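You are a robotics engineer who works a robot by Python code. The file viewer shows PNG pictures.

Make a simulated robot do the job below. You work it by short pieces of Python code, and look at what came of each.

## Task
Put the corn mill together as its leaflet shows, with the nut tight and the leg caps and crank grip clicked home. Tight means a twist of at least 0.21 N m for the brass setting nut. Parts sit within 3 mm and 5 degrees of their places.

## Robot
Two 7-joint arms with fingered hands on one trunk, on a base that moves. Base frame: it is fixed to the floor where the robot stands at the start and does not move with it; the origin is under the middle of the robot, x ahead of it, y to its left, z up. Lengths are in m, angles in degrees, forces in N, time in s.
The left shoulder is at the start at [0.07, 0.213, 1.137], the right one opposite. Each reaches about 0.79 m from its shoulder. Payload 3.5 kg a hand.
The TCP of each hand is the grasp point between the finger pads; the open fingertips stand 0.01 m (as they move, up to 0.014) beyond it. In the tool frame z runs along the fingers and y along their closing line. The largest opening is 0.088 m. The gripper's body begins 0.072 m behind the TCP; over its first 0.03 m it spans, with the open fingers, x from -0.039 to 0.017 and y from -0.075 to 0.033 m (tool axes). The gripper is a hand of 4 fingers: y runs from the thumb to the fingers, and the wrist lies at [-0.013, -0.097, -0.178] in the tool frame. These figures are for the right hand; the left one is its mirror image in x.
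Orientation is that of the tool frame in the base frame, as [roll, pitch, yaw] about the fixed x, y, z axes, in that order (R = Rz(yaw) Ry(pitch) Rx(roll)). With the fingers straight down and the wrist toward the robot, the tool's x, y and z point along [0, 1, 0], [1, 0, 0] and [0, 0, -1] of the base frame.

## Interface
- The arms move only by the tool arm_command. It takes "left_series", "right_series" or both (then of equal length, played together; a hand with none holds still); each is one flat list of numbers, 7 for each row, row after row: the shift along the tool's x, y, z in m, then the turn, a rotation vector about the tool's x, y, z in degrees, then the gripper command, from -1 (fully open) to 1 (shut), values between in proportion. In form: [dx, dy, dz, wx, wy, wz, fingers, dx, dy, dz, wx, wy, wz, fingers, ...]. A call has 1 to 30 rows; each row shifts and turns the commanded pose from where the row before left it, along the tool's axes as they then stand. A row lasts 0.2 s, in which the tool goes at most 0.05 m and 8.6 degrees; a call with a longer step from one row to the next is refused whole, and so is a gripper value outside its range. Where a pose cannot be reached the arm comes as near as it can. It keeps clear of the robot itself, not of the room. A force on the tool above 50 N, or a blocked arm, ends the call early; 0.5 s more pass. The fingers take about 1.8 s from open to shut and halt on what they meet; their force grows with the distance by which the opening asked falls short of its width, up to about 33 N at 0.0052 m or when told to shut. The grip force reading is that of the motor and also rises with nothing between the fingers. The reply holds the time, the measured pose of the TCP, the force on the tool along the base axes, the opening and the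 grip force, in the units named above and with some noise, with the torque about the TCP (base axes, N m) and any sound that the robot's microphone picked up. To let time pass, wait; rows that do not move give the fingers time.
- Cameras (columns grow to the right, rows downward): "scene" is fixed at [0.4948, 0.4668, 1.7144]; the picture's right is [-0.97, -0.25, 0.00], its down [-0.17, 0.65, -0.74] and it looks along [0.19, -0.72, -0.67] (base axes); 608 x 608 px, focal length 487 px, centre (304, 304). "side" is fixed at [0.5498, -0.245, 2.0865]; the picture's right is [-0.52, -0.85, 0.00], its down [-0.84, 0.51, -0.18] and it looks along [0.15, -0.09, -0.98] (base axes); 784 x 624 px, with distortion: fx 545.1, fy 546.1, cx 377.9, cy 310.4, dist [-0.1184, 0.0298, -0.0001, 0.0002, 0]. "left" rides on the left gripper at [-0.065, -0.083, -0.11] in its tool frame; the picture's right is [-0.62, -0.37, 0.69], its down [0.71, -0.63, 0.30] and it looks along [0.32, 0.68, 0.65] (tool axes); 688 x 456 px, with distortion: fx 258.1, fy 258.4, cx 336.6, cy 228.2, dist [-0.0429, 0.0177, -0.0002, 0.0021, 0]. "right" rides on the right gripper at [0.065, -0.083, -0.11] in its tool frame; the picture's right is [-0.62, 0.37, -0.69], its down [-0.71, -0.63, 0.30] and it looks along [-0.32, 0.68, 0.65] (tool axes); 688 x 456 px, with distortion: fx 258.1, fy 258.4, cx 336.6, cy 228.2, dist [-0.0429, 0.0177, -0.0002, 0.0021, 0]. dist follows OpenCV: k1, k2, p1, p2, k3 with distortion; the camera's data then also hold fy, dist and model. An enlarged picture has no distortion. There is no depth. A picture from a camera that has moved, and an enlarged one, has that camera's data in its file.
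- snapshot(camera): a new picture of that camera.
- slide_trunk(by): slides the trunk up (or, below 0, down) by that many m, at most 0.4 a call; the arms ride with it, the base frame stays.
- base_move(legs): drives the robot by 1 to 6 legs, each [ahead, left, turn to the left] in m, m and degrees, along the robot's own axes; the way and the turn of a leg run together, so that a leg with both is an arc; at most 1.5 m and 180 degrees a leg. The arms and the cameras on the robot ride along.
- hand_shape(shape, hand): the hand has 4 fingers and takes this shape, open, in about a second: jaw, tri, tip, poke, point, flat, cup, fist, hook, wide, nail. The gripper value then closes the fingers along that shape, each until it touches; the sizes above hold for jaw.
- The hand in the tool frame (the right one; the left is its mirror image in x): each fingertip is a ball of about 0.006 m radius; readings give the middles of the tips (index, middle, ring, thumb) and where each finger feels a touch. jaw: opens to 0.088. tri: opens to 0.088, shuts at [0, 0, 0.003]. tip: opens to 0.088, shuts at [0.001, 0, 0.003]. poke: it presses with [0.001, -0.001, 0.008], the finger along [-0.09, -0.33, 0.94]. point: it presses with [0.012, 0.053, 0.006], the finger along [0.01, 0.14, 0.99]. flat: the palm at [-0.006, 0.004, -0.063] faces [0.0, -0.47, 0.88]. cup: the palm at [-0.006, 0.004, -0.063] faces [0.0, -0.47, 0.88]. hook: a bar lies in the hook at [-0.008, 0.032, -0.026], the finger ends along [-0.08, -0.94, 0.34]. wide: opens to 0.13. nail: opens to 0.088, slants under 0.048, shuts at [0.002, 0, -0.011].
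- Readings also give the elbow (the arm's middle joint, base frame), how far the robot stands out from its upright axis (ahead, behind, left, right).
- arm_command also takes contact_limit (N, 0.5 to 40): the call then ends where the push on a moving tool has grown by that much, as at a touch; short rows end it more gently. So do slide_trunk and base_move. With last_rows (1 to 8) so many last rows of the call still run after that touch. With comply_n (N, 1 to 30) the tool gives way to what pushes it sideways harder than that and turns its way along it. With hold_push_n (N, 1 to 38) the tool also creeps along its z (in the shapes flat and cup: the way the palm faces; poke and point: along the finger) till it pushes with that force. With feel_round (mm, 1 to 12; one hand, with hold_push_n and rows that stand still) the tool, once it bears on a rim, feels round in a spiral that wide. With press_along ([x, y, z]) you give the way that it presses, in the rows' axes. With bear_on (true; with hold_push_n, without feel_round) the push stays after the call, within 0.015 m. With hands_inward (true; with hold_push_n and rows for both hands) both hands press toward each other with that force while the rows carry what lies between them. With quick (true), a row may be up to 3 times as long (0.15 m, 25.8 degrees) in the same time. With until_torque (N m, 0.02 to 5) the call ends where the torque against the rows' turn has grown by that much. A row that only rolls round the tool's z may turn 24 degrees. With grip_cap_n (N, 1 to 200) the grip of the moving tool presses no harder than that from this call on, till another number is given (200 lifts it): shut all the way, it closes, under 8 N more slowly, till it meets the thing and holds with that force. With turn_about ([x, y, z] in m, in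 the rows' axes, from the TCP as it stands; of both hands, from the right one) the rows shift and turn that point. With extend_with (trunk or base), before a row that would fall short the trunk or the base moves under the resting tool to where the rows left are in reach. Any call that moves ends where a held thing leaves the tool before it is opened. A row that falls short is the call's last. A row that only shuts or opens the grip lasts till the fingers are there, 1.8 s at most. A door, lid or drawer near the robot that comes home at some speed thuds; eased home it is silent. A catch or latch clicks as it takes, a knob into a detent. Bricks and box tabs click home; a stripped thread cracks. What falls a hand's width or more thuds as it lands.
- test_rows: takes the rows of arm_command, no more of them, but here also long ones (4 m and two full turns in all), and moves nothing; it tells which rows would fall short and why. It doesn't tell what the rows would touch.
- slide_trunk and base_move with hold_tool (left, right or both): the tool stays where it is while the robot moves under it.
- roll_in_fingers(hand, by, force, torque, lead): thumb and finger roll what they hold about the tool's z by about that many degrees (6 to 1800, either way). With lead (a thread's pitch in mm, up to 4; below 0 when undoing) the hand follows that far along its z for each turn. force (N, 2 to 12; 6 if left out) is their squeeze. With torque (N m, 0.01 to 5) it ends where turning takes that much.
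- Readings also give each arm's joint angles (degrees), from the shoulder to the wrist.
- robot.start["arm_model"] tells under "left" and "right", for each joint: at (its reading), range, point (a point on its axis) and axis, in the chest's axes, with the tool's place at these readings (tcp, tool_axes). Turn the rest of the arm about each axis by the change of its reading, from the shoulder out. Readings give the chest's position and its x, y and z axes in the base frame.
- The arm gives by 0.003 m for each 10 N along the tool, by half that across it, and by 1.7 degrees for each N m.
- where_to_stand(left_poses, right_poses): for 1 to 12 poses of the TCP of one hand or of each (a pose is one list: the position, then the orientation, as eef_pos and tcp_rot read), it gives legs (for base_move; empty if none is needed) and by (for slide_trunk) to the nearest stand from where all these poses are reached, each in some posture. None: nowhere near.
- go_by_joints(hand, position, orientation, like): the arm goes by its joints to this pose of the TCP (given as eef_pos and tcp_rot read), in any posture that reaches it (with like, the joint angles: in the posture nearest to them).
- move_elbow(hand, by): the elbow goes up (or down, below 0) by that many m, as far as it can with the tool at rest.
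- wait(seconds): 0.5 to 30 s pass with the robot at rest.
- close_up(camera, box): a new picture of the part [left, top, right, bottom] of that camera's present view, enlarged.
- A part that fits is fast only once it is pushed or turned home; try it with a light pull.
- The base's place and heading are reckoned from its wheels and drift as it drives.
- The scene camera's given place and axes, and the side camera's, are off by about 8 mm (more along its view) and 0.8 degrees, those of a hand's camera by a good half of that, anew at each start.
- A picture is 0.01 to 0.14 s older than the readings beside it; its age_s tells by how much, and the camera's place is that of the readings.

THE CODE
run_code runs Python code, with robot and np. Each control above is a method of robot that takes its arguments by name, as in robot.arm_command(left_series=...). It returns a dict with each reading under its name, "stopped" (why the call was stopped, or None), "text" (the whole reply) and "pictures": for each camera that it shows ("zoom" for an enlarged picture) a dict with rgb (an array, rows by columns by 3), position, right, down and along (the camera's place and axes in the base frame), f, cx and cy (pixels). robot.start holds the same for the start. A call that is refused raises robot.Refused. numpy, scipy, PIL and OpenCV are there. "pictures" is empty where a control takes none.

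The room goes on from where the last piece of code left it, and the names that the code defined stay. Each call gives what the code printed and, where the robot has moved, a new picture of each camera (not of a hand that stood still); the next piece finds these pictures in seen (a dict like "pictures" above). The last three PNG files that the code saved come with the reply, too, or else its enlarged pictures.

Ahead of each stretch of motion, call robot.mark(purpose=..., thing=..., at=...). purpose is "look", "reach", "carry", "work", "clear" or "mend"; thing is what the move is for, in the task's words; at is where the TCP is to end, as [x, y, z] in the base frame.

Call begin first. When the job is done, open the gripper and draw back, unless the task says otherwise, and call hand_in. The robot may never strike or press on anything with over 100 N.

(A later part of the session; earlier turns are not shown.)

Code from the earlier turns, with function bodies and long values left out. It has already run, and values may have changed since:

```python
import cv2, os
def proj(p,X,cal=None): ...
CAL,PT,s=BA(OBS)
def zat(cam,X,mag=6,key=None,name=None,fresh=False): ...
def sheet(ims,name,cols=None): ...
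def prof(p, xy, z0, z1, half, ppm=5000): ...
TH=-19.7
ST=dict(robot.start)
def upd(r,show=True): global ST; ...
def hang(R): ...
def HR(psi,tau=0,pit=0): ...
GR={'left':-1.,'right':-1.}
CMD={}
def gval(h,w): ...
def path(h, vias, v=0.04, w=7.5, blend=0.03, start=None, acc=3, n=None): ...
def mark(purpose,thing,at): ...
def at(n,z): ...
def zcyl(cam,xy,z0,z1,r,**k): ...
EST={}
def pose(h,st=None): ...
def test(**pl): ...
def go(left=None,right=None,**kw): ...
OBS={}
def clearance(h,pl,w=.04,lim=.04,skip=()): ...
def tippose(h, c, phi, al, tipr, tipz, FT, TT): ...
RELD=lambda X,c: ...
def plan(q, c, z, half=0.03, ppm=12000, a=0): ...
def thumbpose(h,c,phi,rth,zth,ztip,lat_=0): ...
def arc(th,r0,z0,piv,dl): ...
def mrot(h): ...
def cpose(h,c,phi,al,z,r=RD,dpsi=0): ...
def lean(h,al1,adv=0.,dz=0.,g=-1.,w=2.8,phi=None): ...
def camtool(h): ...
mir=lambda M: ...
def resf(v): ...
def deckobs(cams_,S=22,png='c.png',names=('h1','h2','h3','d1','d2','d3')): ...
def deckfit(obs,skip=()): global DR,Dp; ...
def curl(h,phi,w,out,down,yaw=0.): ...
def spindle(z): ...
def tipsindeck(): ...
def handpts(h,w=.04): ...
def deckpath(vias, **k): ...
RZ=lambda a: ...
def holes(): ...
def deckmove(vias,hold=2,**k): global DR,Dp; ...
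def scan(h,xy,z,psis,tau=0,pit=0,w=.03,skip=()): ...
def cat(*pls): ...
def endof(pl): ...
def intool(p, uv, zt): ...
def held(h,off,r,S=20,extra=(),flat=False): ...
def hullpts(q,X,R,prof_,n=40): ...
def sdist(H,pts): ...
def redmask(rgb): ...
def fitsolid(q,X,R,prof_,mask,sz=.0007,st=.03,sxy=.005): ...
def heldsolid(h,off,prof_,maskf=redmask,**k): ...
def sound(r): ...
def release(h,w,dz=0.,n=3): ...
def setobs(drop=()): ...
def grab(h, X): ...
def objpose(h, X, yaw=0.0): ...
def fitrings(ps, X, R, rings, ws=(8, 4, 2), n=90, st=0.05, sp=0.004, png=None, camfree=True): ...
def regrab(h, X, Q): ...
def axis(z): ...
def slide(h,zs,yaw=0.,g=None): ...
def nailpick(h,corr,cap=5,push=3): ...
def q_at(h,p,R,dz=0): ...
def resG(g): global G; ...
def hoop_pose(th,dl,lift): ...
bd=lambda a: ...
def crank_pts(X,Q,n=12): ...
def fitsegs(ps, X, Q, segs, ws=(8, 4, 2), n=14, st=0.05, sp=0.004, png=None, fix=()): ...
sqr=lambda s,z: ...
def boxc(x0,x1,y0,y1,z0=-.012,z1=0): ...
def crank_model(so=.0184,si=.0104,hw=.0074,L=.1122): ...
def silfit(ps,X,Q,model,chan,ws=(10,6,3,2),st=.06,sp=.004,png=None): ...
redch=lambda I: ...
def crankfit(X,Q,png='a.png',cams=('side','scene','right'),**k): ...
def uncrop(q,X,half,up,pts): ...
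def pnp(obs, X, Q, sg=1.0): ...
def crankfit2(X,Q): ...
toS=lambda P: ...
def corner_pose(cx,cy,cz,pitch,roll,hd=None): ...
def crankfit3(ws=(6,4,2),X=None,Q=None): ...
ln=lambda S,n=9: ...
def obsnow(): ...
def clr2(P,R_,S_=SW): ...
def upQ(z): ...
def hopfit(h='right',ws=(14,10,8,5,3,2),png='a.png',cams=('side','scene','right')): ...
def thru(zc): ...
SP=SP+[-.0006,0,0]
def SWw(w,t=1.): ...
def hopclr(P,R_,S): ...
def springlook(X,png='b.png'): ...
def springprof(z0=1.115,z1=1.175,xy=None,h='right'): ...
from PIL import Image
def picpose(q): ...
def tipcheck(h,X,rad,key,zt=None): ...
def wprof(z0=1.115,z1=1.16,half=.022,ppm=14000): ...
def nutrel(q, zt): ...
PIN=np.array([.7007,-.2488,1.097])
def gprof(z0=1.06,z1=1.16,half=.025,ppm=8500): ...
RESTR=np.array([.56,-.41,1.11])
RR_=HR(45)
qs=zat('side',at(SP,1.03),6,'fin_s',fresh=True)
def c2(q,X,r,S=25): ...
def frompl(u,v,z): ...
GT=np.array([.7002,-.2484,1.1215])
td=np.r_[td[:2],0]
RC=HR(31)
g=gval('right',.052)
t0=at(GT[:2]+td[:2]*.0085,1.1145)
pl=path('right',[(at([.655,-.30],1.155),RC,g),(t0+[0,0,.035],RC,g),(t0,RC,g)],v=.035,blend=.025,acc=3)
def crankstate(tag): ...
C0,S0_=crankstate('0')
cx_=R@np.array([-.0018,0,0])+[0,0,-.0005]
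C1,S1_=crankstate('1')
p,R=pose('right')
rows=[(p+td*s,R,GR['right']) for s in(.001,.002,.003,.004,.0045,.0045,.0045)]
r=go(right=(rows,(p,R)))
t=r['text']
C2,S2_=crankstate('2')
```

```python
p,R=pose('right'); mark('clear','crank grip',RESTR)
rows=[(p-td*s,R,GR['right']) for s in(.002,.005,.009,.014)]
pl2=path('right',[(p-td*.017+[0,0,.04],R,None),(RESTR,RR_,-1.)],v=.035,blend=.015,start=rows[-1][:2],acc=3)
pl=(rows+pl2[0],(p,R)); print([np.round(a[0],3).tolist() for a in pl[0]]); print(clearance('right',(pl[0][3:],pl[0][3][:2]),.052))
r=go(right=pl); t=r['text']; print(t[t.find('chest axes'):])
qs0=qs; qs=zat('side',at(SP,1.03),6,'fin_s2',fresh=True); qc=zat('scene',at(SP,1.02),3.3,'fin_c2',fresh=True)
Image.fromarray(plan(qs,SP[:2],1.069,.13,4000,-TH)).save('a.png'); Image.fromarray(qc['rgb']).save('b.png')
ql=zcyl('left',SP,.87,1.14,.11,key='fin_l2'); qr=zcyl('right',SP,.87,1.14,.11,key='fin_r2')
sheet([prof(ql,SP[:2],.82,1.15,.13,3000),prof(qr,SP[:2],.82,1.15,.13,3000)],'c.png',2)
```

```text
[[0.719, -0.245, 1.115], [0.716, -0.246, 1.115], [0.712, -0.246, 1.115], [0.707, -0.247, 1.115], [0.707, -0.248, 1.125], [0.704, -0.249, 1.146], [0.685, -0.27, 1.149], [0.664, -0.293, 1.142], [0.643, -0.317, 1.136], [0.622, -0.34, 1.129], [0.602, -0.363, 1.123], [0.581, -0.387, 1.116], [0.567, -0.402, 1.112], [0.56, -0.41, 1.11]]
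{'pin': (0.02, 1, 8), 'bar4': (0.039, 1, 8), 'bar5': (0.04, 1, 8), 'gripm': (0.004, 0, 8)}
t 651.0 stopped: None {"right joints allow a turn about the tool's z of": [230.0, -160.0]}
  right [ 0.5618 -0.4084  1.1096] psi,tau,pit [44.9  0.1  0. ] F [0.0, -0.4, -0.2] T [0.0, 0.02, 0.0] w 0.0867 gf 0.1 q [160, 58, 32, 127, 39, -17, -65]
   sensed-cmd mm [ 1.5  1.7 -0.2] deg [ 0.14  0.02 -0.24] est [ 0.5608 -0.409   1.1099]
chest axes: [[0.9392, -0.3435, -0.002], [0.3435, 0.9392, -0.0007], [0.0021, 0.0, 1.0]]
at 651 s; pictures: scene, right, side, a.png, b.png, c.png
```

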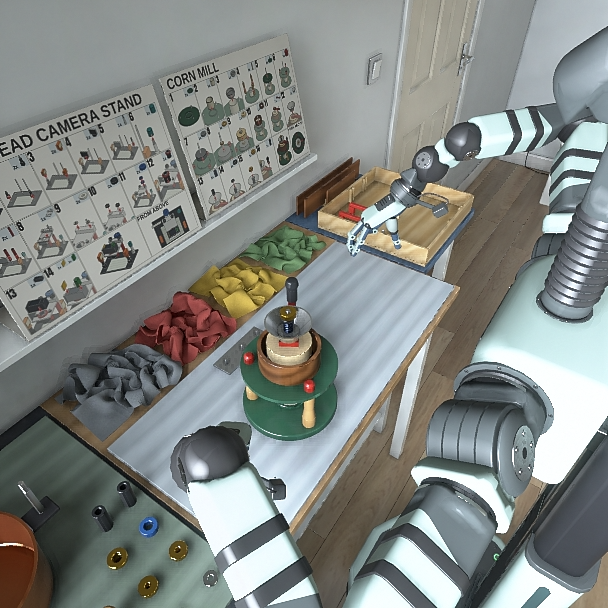

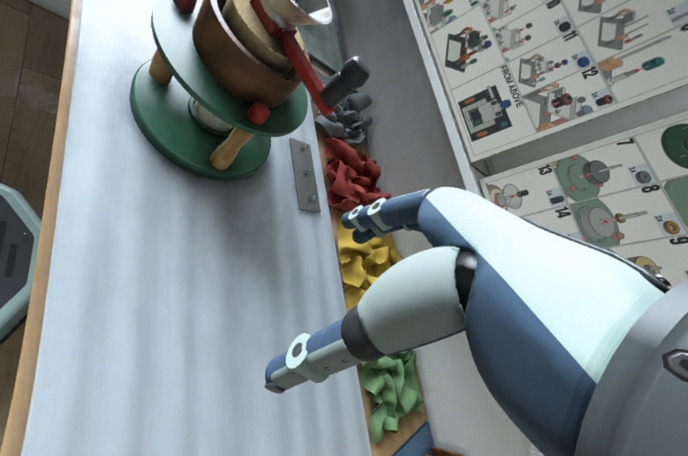

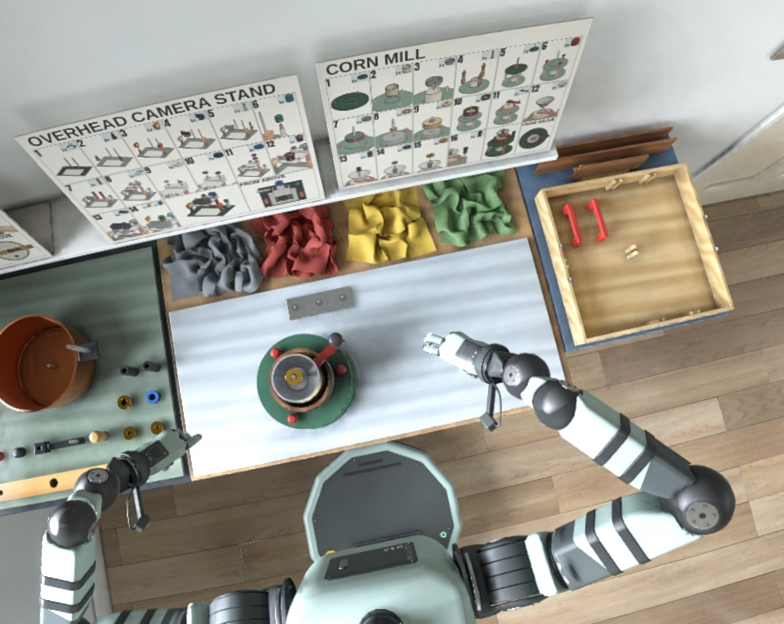

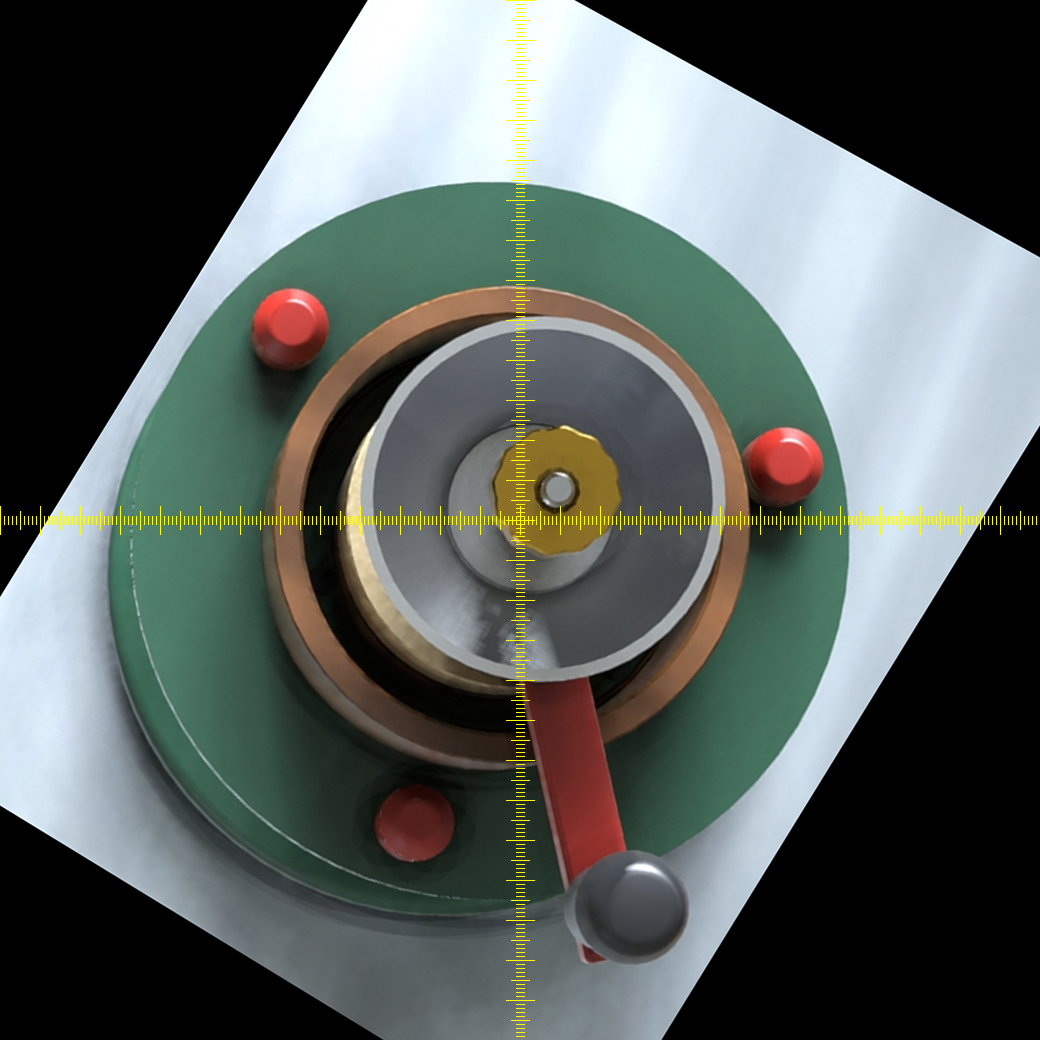

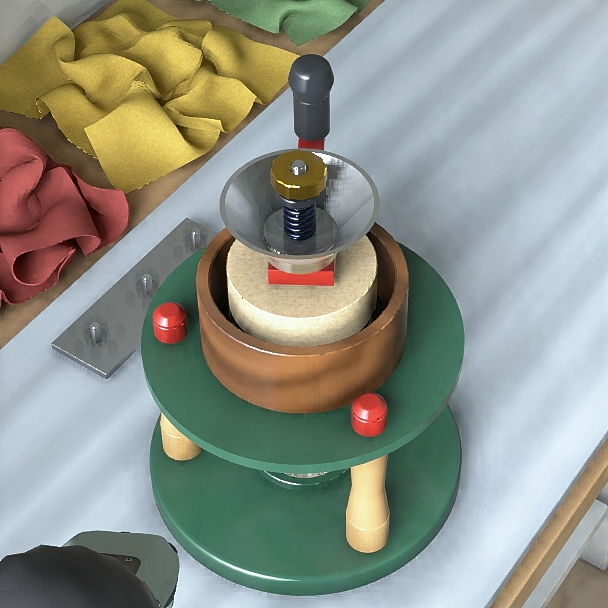

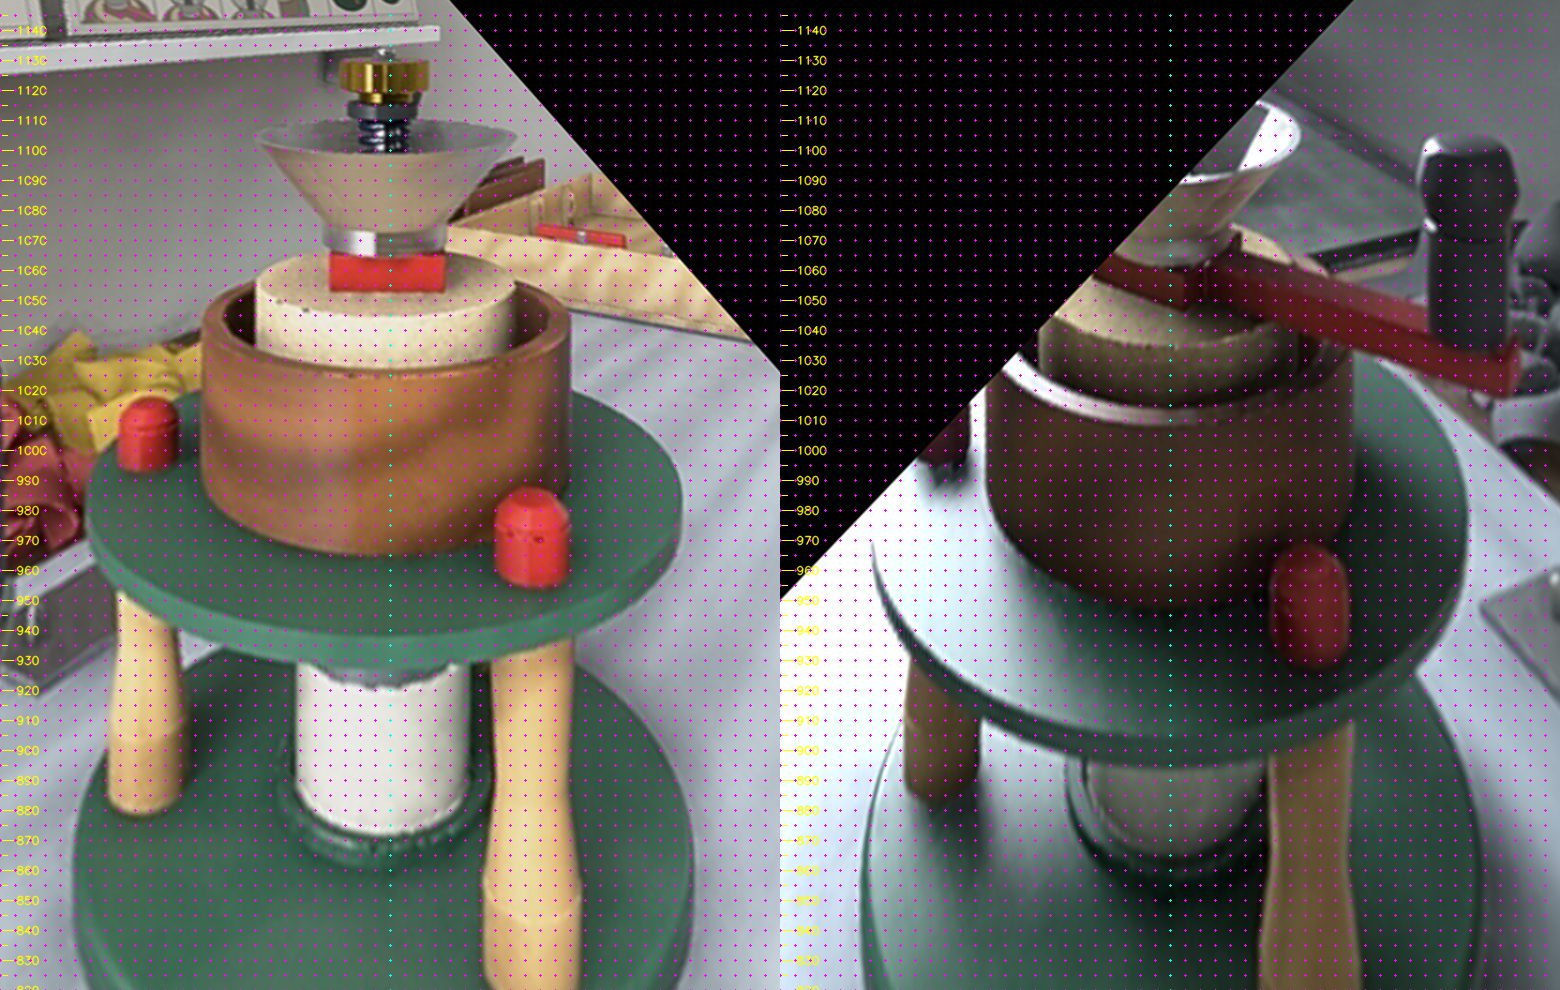

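```python
def planraw(q,c,z,half,ppm):
    n=int(2*half*ppm); u=(np.arange(n)-n/2)/ppm; U,V=np.meshgrid(u,-u); P=np.stack([c[0]+U,c[1]+V,np.full_like(U,z)],-1)
    m=proj(q,P.reshape(-1,3)).reshape(n,n,2).astype(np.float32); return cv2.remap(np.ascontiguousarray(q['rgb']),m[...,0],m[...,1],cv2.INTER_CUBIC)
def shift(q0,q1,c,z,half,ppm=10000,pad=.004):
    a=planraw(q0,c,z,half,ppm).astype(np.float32); b=planraw(q1,c,z,half+pad,ppm).astype(np.float32)
    m=cv2.matchTemplate(b,a,cv2.TM_SQDIFF); y,x=np.unravel_index(m.argmin(),m.shape)
    sub=lambda l,c_,r:(l-r)/(2*(l-2*c_+r))
    dx=x+sub(*m[y,x-1:x+2])-(m.shape[1]-1)/2; dy=y+sub(*m[y-1:y+2,x])-(m.shape[0]-1)/2; return np.array([dx,-dy])/ppm
F_={'capA':([.7567,-.1326],1.016,.0095),'capB':([.6263,-.0955],1.016,.0095),'capC':([.6587,-.2267],1.016,.0105),'nut':([.6805,-.1507],1.13,.016),'grip':([.6999,-.2482],1.1215,.015)}
D={k:shift(qs0,qs,*v) for k,v in F_.items()}; print({k:(v*1000).round(2) for k,v in D.items()})
c0=np.array([.6805,-.1507]); ang=lambda k:np.degrees(np.cross(np.array(F_[k][0])-c0,D[k]-D['nut'])/np.sum((np.array(F_[k][0])-c0)**2))
print({k:round(float(ang(k)),2) for k in('capA','capB','capC','grip')})
print({k:v for k,v in PT.items() if k.startswith(('base','pin','top','cup','leg'))})
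```

```text
{'capA': array([-0.09,  0.02]), 'capB': array([-0.09, -0.2 ]), 'capC': array([ 0.4 , -0.15]), 'nut': array([ 0.26, -0.12]), 'grip': array([1.04, 0.06])}
{'capA': 0.16, 'capB': 0.22, 'capC': 0.1, 'grip': 0.46}
{'cup': array([0.9441, 0.0322, 0.922 ]), 'pinA': array([ 0.7557, -0.1338,  0.91  ]), 'pinB': array([ 0.6256, -0.0969,  0.91  ]), 'pinC': array([ 0.6593, -0.2282,  0.91  ]), 'leg1': array([ 0.8457, -0.2105,  0.9978]), 'leg2': array([ 0.8274, -0.2623,  0.9977]), 'leg3': array([ 0.8089, -0.3143,  0.9978]), 'cupO': array([0.9443, 0.0326, 0.9219]), 'cup2': array([0.9207, 0.0134, 0.9218]), 'cup3': array([0.9185, 0.0136, 0.9203]), 'cupM': array([ 0.681 , -0.1522,  0.9381]), 'topA': array([ 0.7569, -0.1327,  1.0077]), 'topB': array([ 0.6265, -0.0959,  1.0077]), 'topC': array([ 0.6593, -0.2273,  1.0077])}
at 651 s; pictures: none, as the robot has not moved
```

```python
qcb=zat('scene',at(SP,.93),4,'fin_c3',fresh=True); qsb=zat('side',at(SP,.95),5,'fin_s3',fresh=True)
sheet([planraw(qsb,[.6803,-.1525],.884,.125,3600),planraw(qcb,[.6803,-.1525],.884,.125,3600)],'t.png',2)
im=np.array(Image.open('t.png'))
for k in range(2):
    for r_ in(.095,.1): cv2.circle(im,(450+900*k,450),int(r_*3600),(255,0,255),1,cv2.LINE_AA)
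    for n in('pinA','pinB','pinC'):
        d=(PT[n][:2]-[.6803,-.1525])*3600; cv2.circle(im,(int(450+900*k+d[0]),int(450-d[1])),int(.012*3600),(0,255,255),1,cv2.LINE_AA)
Image.fromarray(im).save('a.png')
P3=np.array([PT[n][:2] for n in('pinA','pinB','pinC')]); cB=P3.mean(0); ph=np.mean([(np.degrees(np.arctan2(*(a-cB)[::-1]))%120) for a in P3]); print(cB,ph)
gnow=np.array([.6999,-.2482])+D['grip']; caps=np.array([np.array(F_[k][0])+D[k] for k in('capA','capB','capC')]); cD=caps.mean(0); phD=np.mean([(np.degrees(np.arctan2(*(a-cD)[::-1]))%120) for a in caps])
print('deck',cD,phD,'grip',gnow,np.linalg.norm(gnow-cD),np.degrees(np.arctan2(*(gnow-cD)[::-1])))
for c_,p_ in((cB,ph),(cD,phD)): print('err mm',((gnow-(c_+.1*bd(p_-90)[:2]))*1000).round(1))
```

```text
[ 0.6802 -0.153 ] 14.327631904189564
deck [ 0.6806 -0.1517] 14.106138519570598 grip [ 0.7009 -0.2481] 0.09854345483893662 -78.10910118774706
err mm [-4.   1.7]
err mm [-4.1  0.6]
at 651 s; pictures: t.png, a.png
```

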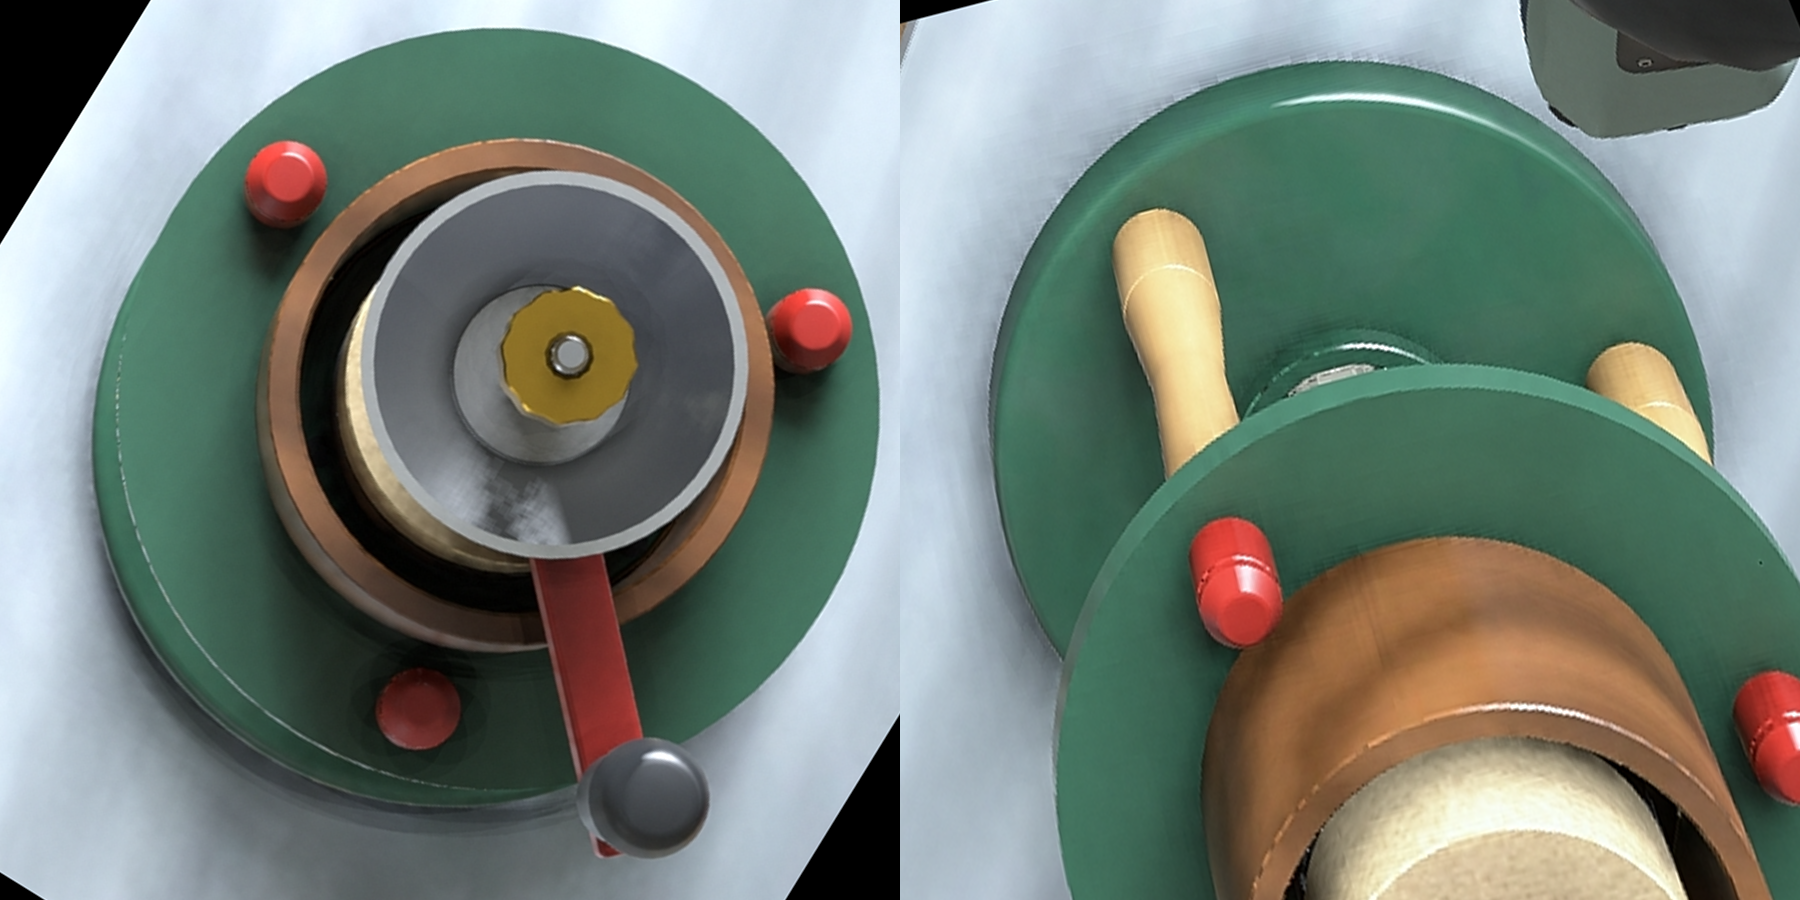

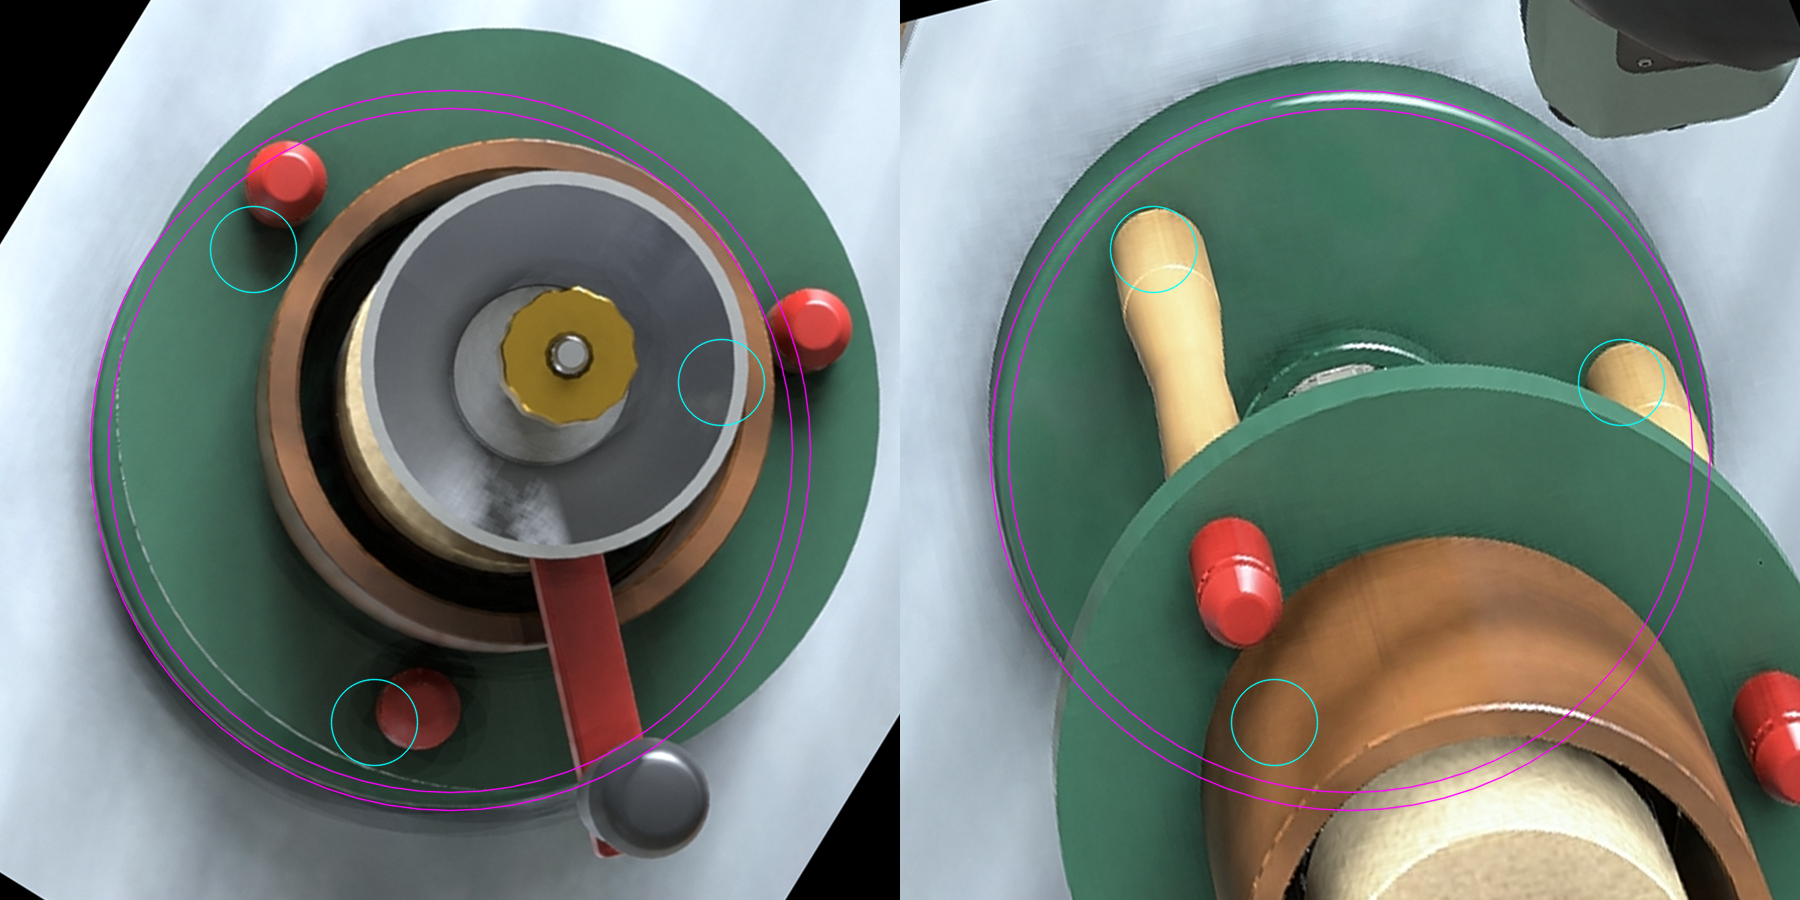

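```python
GT=np.array([.7009,-.2482,1.1215]); g=gval('right',.052); OBS['gripm']=(GT[:2],.0135,1.122)
t0=at(GT[:2]+td[:2]*.008,1.1135)+RC@np.array([-.0005,0,0])
pl=path('right',[(at([.655,-.30],1.158),RC,g),(t0+[0,0,.036],RC,g),(t0,RC,g)],v=.035,blend=.02,acc=3)
rows=pl[0]+[(t0+td*s,RC,g) for s in(.002,.005,.007,.009,.0105,.012,.013,.013,.013)]
print(clearance('right',pl,.052))
mark('work','crank grip',rows[-1][0])
r=go(right=(rows,pl[1])); t=r['text']; print(t[t.find('chest axes'):])
F2={'capA':([.7567,-.1326],1.016,.0095),'capB':([.6263,-.0955],1.016,.0095),'nut':([.6805,-.1507],1.13,.016)}
QREF=qs
def barang(q):
    # heading of the crank bar's edge and the deck's turn, against the reference picture
    D={k:shift(QREF,q,*v) for k,v in F2.items()}; a=np.array(F2['capA'][0])-F2['capB'][0]; dd=np.degrees(np.cross(a,D['capA']-D['capB'])/(a@a))
    out=[]
    for qq in(QREF,q):
        s=np.linspace(.062,.07,9); w=np.linspace(-.016,.016,321); c=np.array([.6808,-.1509]); u=bd(-78.2)[:2]; n=bd(11.8)[:2]
        P=np.array([[np.r_[c+u*a_+n*b_,1.069] for b_ in w] for a_ in s]); m=proj(qq,P.reshape(-1,3)).reshape(9,321,2).astype(np.float32)
        im=cv2.remap(np.ascontiguousarray(qq['rgb']),m[...,0],m[...,1],cv2.INTER_CUBIC).astype(float).mean(0); red=im[:,0]-im[:,1]; h=(red.max()+red[-20:].mean())/2
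        i=np.where(red>h)[0][-1]; out.append(w[i]+(red[i]-h)/(red[i]-red[i+1])*1e-4)
    cen=(D['nut']*.45+.55*(D['capA']+D['capB'])/2+0)@bd(11.8)[:2]
    cr=np.degrees((out[1]-out[0]-D['nut']@bd(11.8)[:2]*.8)/.066); print({k:(v*1000).round(2) for k,v in D.items()},'deck %.2f crank %.2f rel %.2f'%(dd,cr,cr-dd),np.round(np.array(out)*1000,2)); return cr-dd
C3,S3_=crankstate('3'); barang(S3_)
sheet([prof(C3,PIN[:2],1.06,1.14,.04,9000),plan(S3_,SP[:2],1.016,.11,3270,-TH)],'a.png',2)
```

```text
{'gripm': (0.004, 10, 8), 'pin': (0.018, 10, 8), 'bar3': (0.04, 10, 8), 'bar4': (0.037, 10, 8), 'bar5': (0.038, 10, 8)}
t 655.3 stopped: None {'right_mean force': [-3.36, -1.11, 0.89], 'right_touch': [None, None, None, [-0.0008, -0.0296, 0.0046]], "right joints allow a turn about the tool's z of": [60.0, -130.0]}
Traceback (most recent call last):
  File "code40", line 30, in run
    if show: rep(r,list(pl))
             ~~~^^^^^^^^^^^^
  File "code40", line 44, in rep
    p,R=rd(h,r); print(' ',h,p,'psi,tau,pit',hang(R),'F',r[h+'_wrist_force'],'T',r[h+'_wrist_torque'],'w',r[h+'_width'],'gf',r[h+'_finger_force'],'q',np.round(r[h+'_joint angles']).astype(int).tolist())
                                             ~~~~^^^
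  File "code16", line 19, in hang
    y=R[:,1]; psi=ang(y); M=RT(psi).T@R; e=Rot.from_matrix(M).as_euler('XYZ',degrees=True)
                  ~~~^^^
  File "code290", line 11, in <lambda>
    c0=np.array([.6805,-.1507]); ang=lambda k:np.degrees(np.cross(np.array(F_[k][0])-c0,D[k]-D['nut'])/np.sum((np.array(F_[k][0])-c0)**2))
                                                                           ~~^^^
TypeError: unhashable type: 'numpy.ndarray'
at 655 s; pictures: scene, right, side
```

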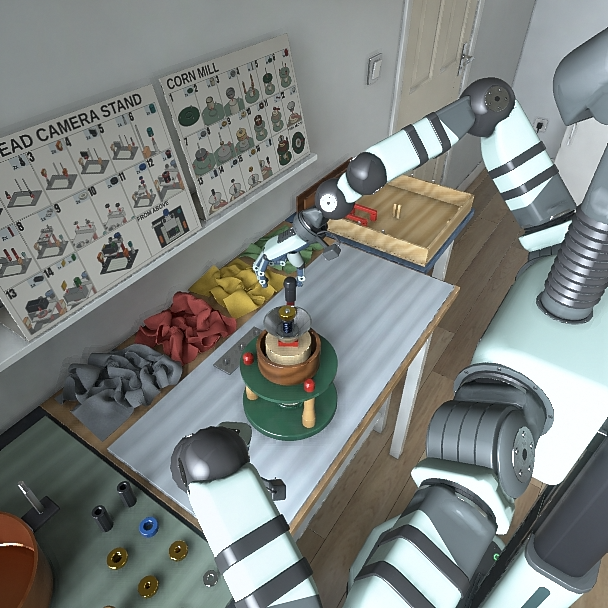

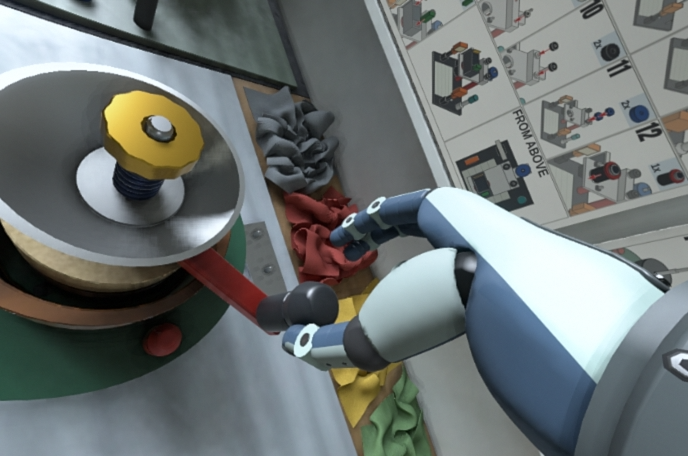

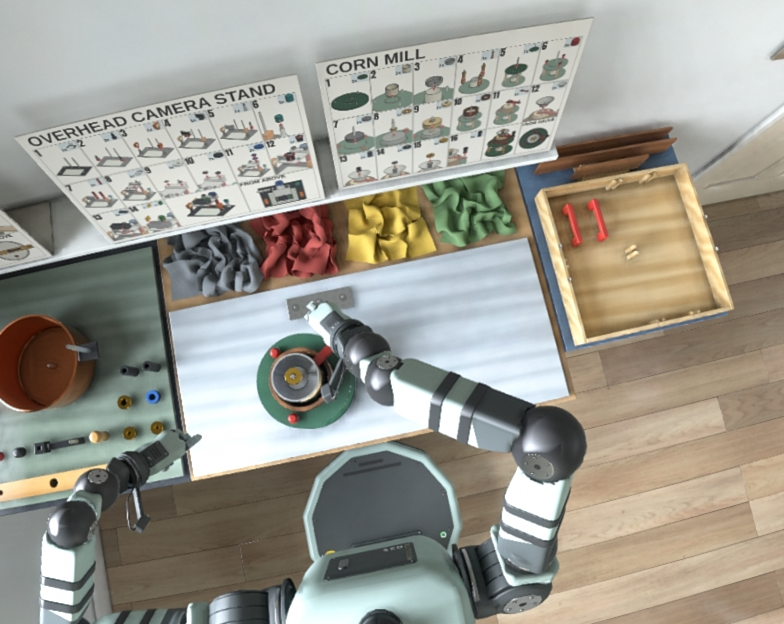

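```python
def ang(v): return float(np.degrees(np.arctan2(v[1],v[0])))
print(hang(HR(31)))
GR['right']=g; CMD['right']=rows[-1][:2]; EST['right']=CMD['right']; print(ST['right_eef_pos'],CMD['right'][0])
F2={'capA':([.7567,-.1326],1.016,.0095),'capB':([.6263,-.0955],1.016,.0095),'nut':([.6805,-.1507],1.13,.016)}
QREF=qs
def barang(q):
    # turn of the crank bar and of the deck, against the reference picture
    Dd={k:shift(QREF,q,*v) for k,v in F2.items()}; a=np.array(F2['capA'][0])-F2['capB'][0]; e=Dd['capA']-Dd['capB']; dd=np.degrees((a[0]*e[1]-a[1]*e[0])/(a@a))
    out=[]
    for qq in(QREF,q):
        s=np.linspace(.062,.07,9); w=np.linspace(-.016,.016,321); c=np.array([.6808,-.1509]); u=bd(-78.2)[:2]; n=bd(11.8)[:2]
        P=np.array([[np.r_[c+u*a_+n*b_,1.069] for b_ in w] for a_ in s]); m=proj(qq,P.reshape(-1,3)).reshape(9,321,2).astype(np.float32)
        im=cv2.remap(np.ascontiguousarray(qq['rgb']),m[...,0],m[...,1],cv2.INTER_CUBIC).astype(float).mean(0); red=im[:,0]-im[:,1]; h=(red.max()+red[-20:].mean())/2
        i=np.where(red>h)[0][-1]; out.append(w[i]+(red[i]-h)/(red[i]-red[i+1])*1e-4)
    dA=Dd['capA']-np.radians(dd)*np.array([-.018,.076]); cen=(.5*dA+.5*Dd['nut'])@bd(11.8)[:2]
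    cr=np.degrees((out[1]-out[0]-cen)/.066); print({k:(v*1000).round(2) for k,v in Dd.items()},'deck %.2f crank %.2f rel %.2f'%(dd,cr,cr-dd),np.round(np.array(out)*1000,2)); return cr-dd
for q_ in(qs0,S0_,S1_,S2_): barang(q_)
C3,S3_=crankstate('3'); barang(S3_)
sheet([prof(C3,PIN[:2],1.06,1.14,.04,9000),plan(S3_,SP[:2],1.016,.11,3270,-TH)],'a.png',2)
```

```text
[31.  0. -0.]
[0.7211, -0.2459, 1.1129] [ 0.7216 -0.2446  1.1135]
{'capA': array([ 0.09, -0.03]), 'capB': array([0.09, 0.2 ]), 'nut': array([-0.26,  0.12])} deck -0.09 crank -0.60 rel -0.51 [7.47 6.71]
{'capA': array([ 0.1 , -0.03]), 'capB': array([0.09, 0.2 ]), 'nut': array([-0.26,  0.12])} deck -0.09 crank -0.60 rel -0.51 [7.47 6.72]
{'capA': array([0.2 , 0.15]), 'capB': array([0.14, 0.12]), 'nut': array([-0.1 ,  0.14])} deck 0.02 crank -0.48 rel -0.50 [7.47 6.99]
{'capA': array([1.01, 1.11]), 'capB': array([-0.02, -1.91]), 'nut': array([ 1.41, -0.28])} deck 1.35 crank 0.83 rel -0.51 [7.47 9.72]
{'capA': array([0.95, 1.08]), 'capB': array([ 0.19, -1.37]), 'nut': array([ 1.41, -0.  ])} deck 1.08 crank 0.99 rel -0.09 [7.47 9.9 ]
at 655 s; pictures: a.png
```

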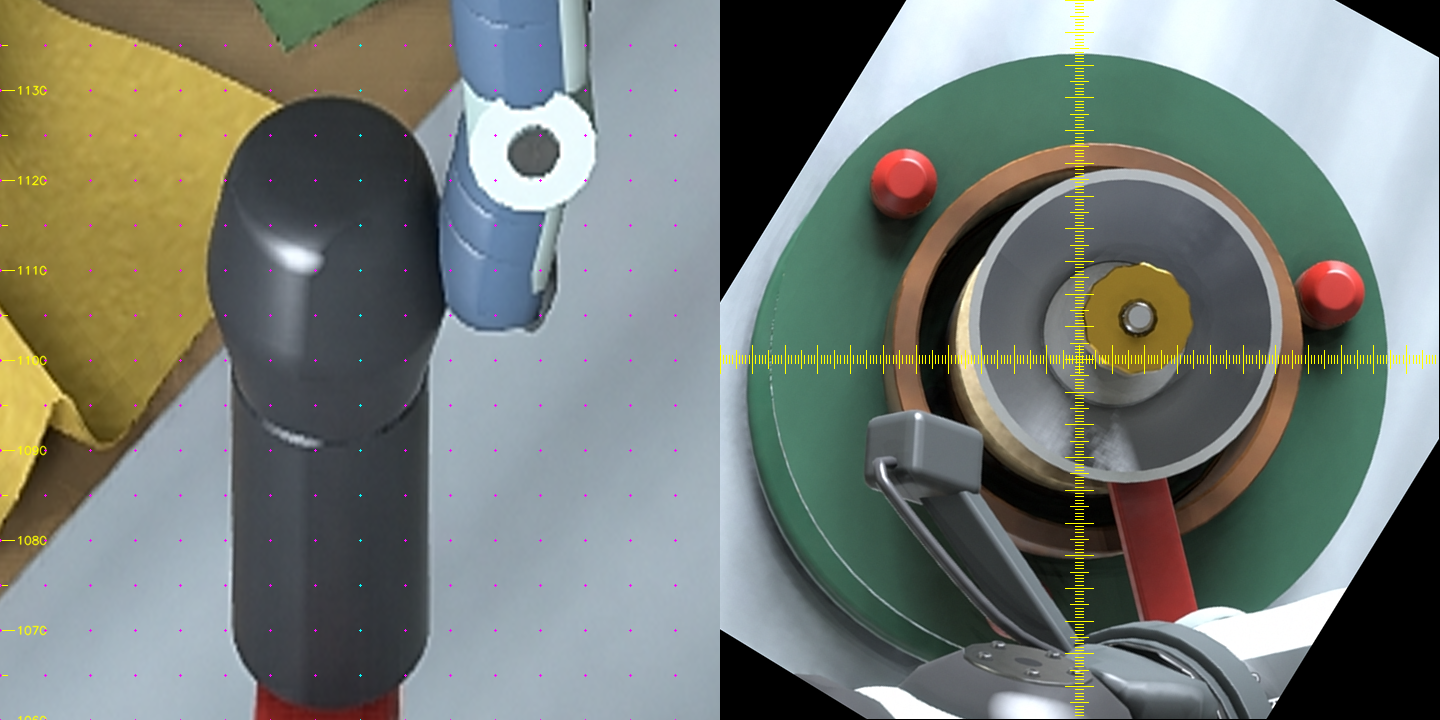

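```python
r=upd(robot.wait(seconds=3),False); print(r.get('right_mean force'),r['right_wrist_force'])
C4,S4_=crankstate('4'); barang(S4_)
def rotof(q0,q1,c,z,r0,r1,ppm=10000):
    a=planraw(q0,c,z,r1+.003,ppm).astype(np.float32).mean(2); b=planraw(q1,c,z,r1+.003,ppm).astype(np.float32).mean(2); n=a.shape[0]
    yy,xx=np.mgrid[:n,:n]; rr=np.hypot(xx-n/2,yy-n/2)/ppm; m=((rr>r0)&(rr<r1)).astype(np.uint8)
    s=shift(q0,q1,c,z,r1); W=np.array([[1,0,s[0]*ppm],[0,1,-s[1]*ppm]],np.float32)
    cc,W=cv2.findTransformECC(a,b,W,cv2.MOTION_EUCLIDEAN,(3,200,1e-7),m,5); return round(-np.degrees(np.arctan2(W[1,0],W[0,0])),2),round(cc,3)
for nm,q_ in(('before',qs0),('S2',S2_),('S3',S3_),('S4',S4_)): print(nm,'nut turn',rotof(QREF,q_,[.6808,-.1509],1.129,.007,.0165))
```

```text
[-3.97, -1.08, 0.64] [-2.3, -1.3, 0.9]
{'capA': array([1.24, 1.58]), 'capB': array([ 0.43, -1.7 ]), 'nut': array([2.78, 0.37])} deck 1.43 crank 2.53 rel 1.10 [ 7.47 12.58]
before nut turn (np.float32(-0.4), 0.986)
S2 nut turn (np.float32(0.73), 0.98)
S3 nut turn (np.float32(0.81), 0.98)
S4 nut turn (np.float32(1.3), 0.975)
at 658 s; pictures: scene, side, 2459_zoom.png, 2461_zoom.png
```

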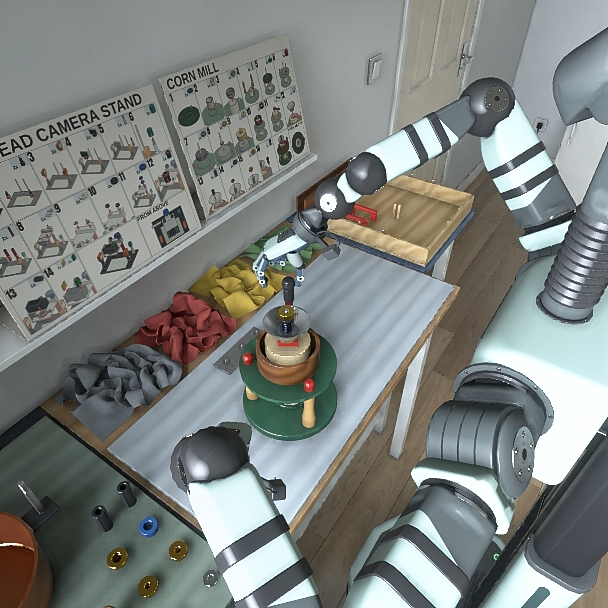

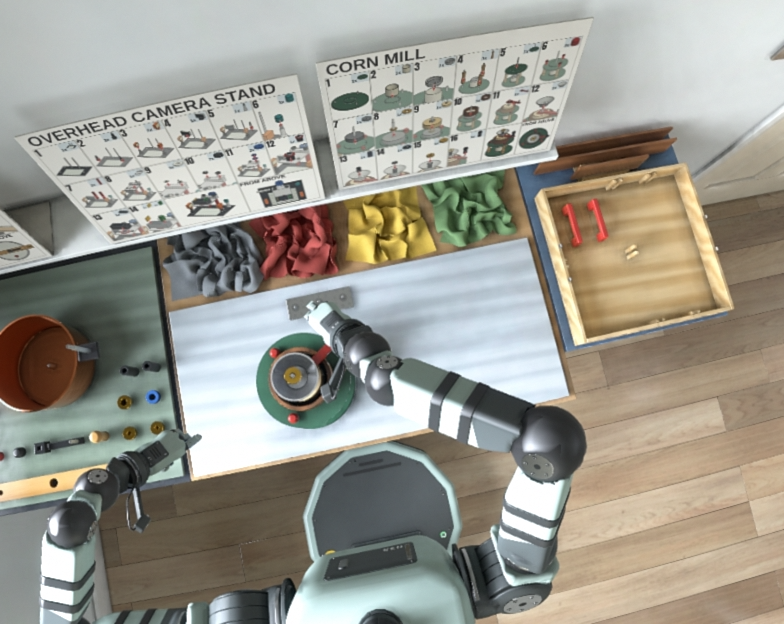

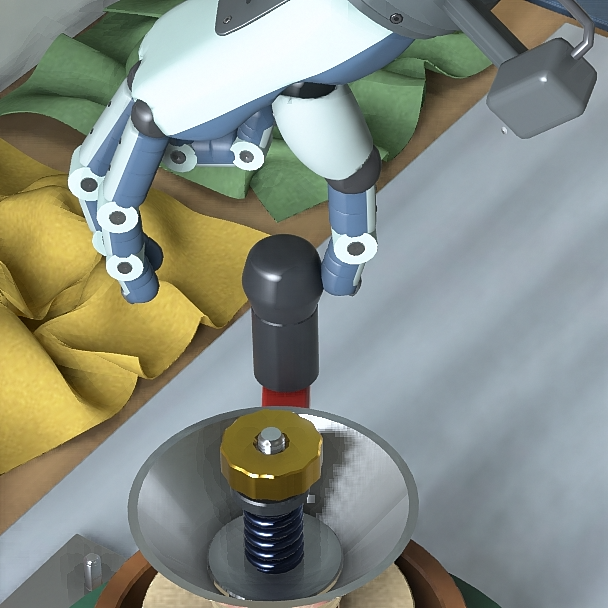

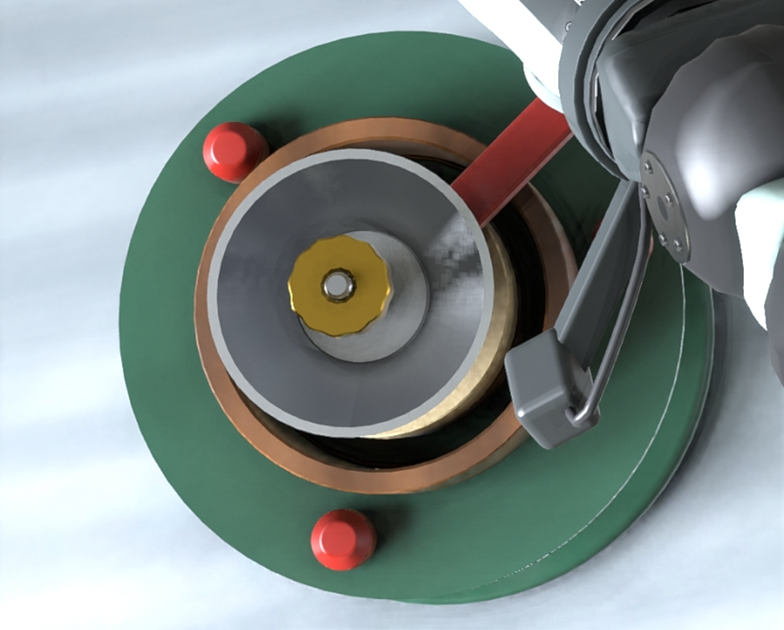

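```python
print(r['right_fingertips'],r.get('right_touch'),r['right_eef_pos'],r['right_wrist_force'])
qcb2=zat('scene',at(SP,.93),4,'fin_c4',fresh=True)
for nm,c,z in(('footB',PT['pinB'][:2],.893),('footA',PT['pinA'][:2],.893),('base',[.66,-.062],.884)): print(nm,(shift(qcb,qcb2,c,z,.016)*1000).round(2))
ql2=zcyl('left',SP,.87,1.14,.11,key='fin_l3')
sheet([prof(ql,SP[:2],.80,1.15,.12,2800),prof(ql2,SP[:2],.80,1.15,.12,2800)],'a.png',2)
sheet([qcb['rgb'],qcb2['rgb']],'b.png',2)
```

```text
[[0.0068, 0.0321, 0.0039], [-0.007, 0.0317, 0.0029], [-0.0204, -0.0069, -0.047], [0.0005, -0.0326, 0.0034]] [None, None, None, [-0.0001, -0.0268, 0.0045]] [0.7215, -0.2459, 1.113] [-2.3, -1.3, 0.9]
footB [ 0.11 -0.42]
footA [0.02 0.83]
base [-0.    0.01]
at 658 s; pictures: a.png, b.png
```

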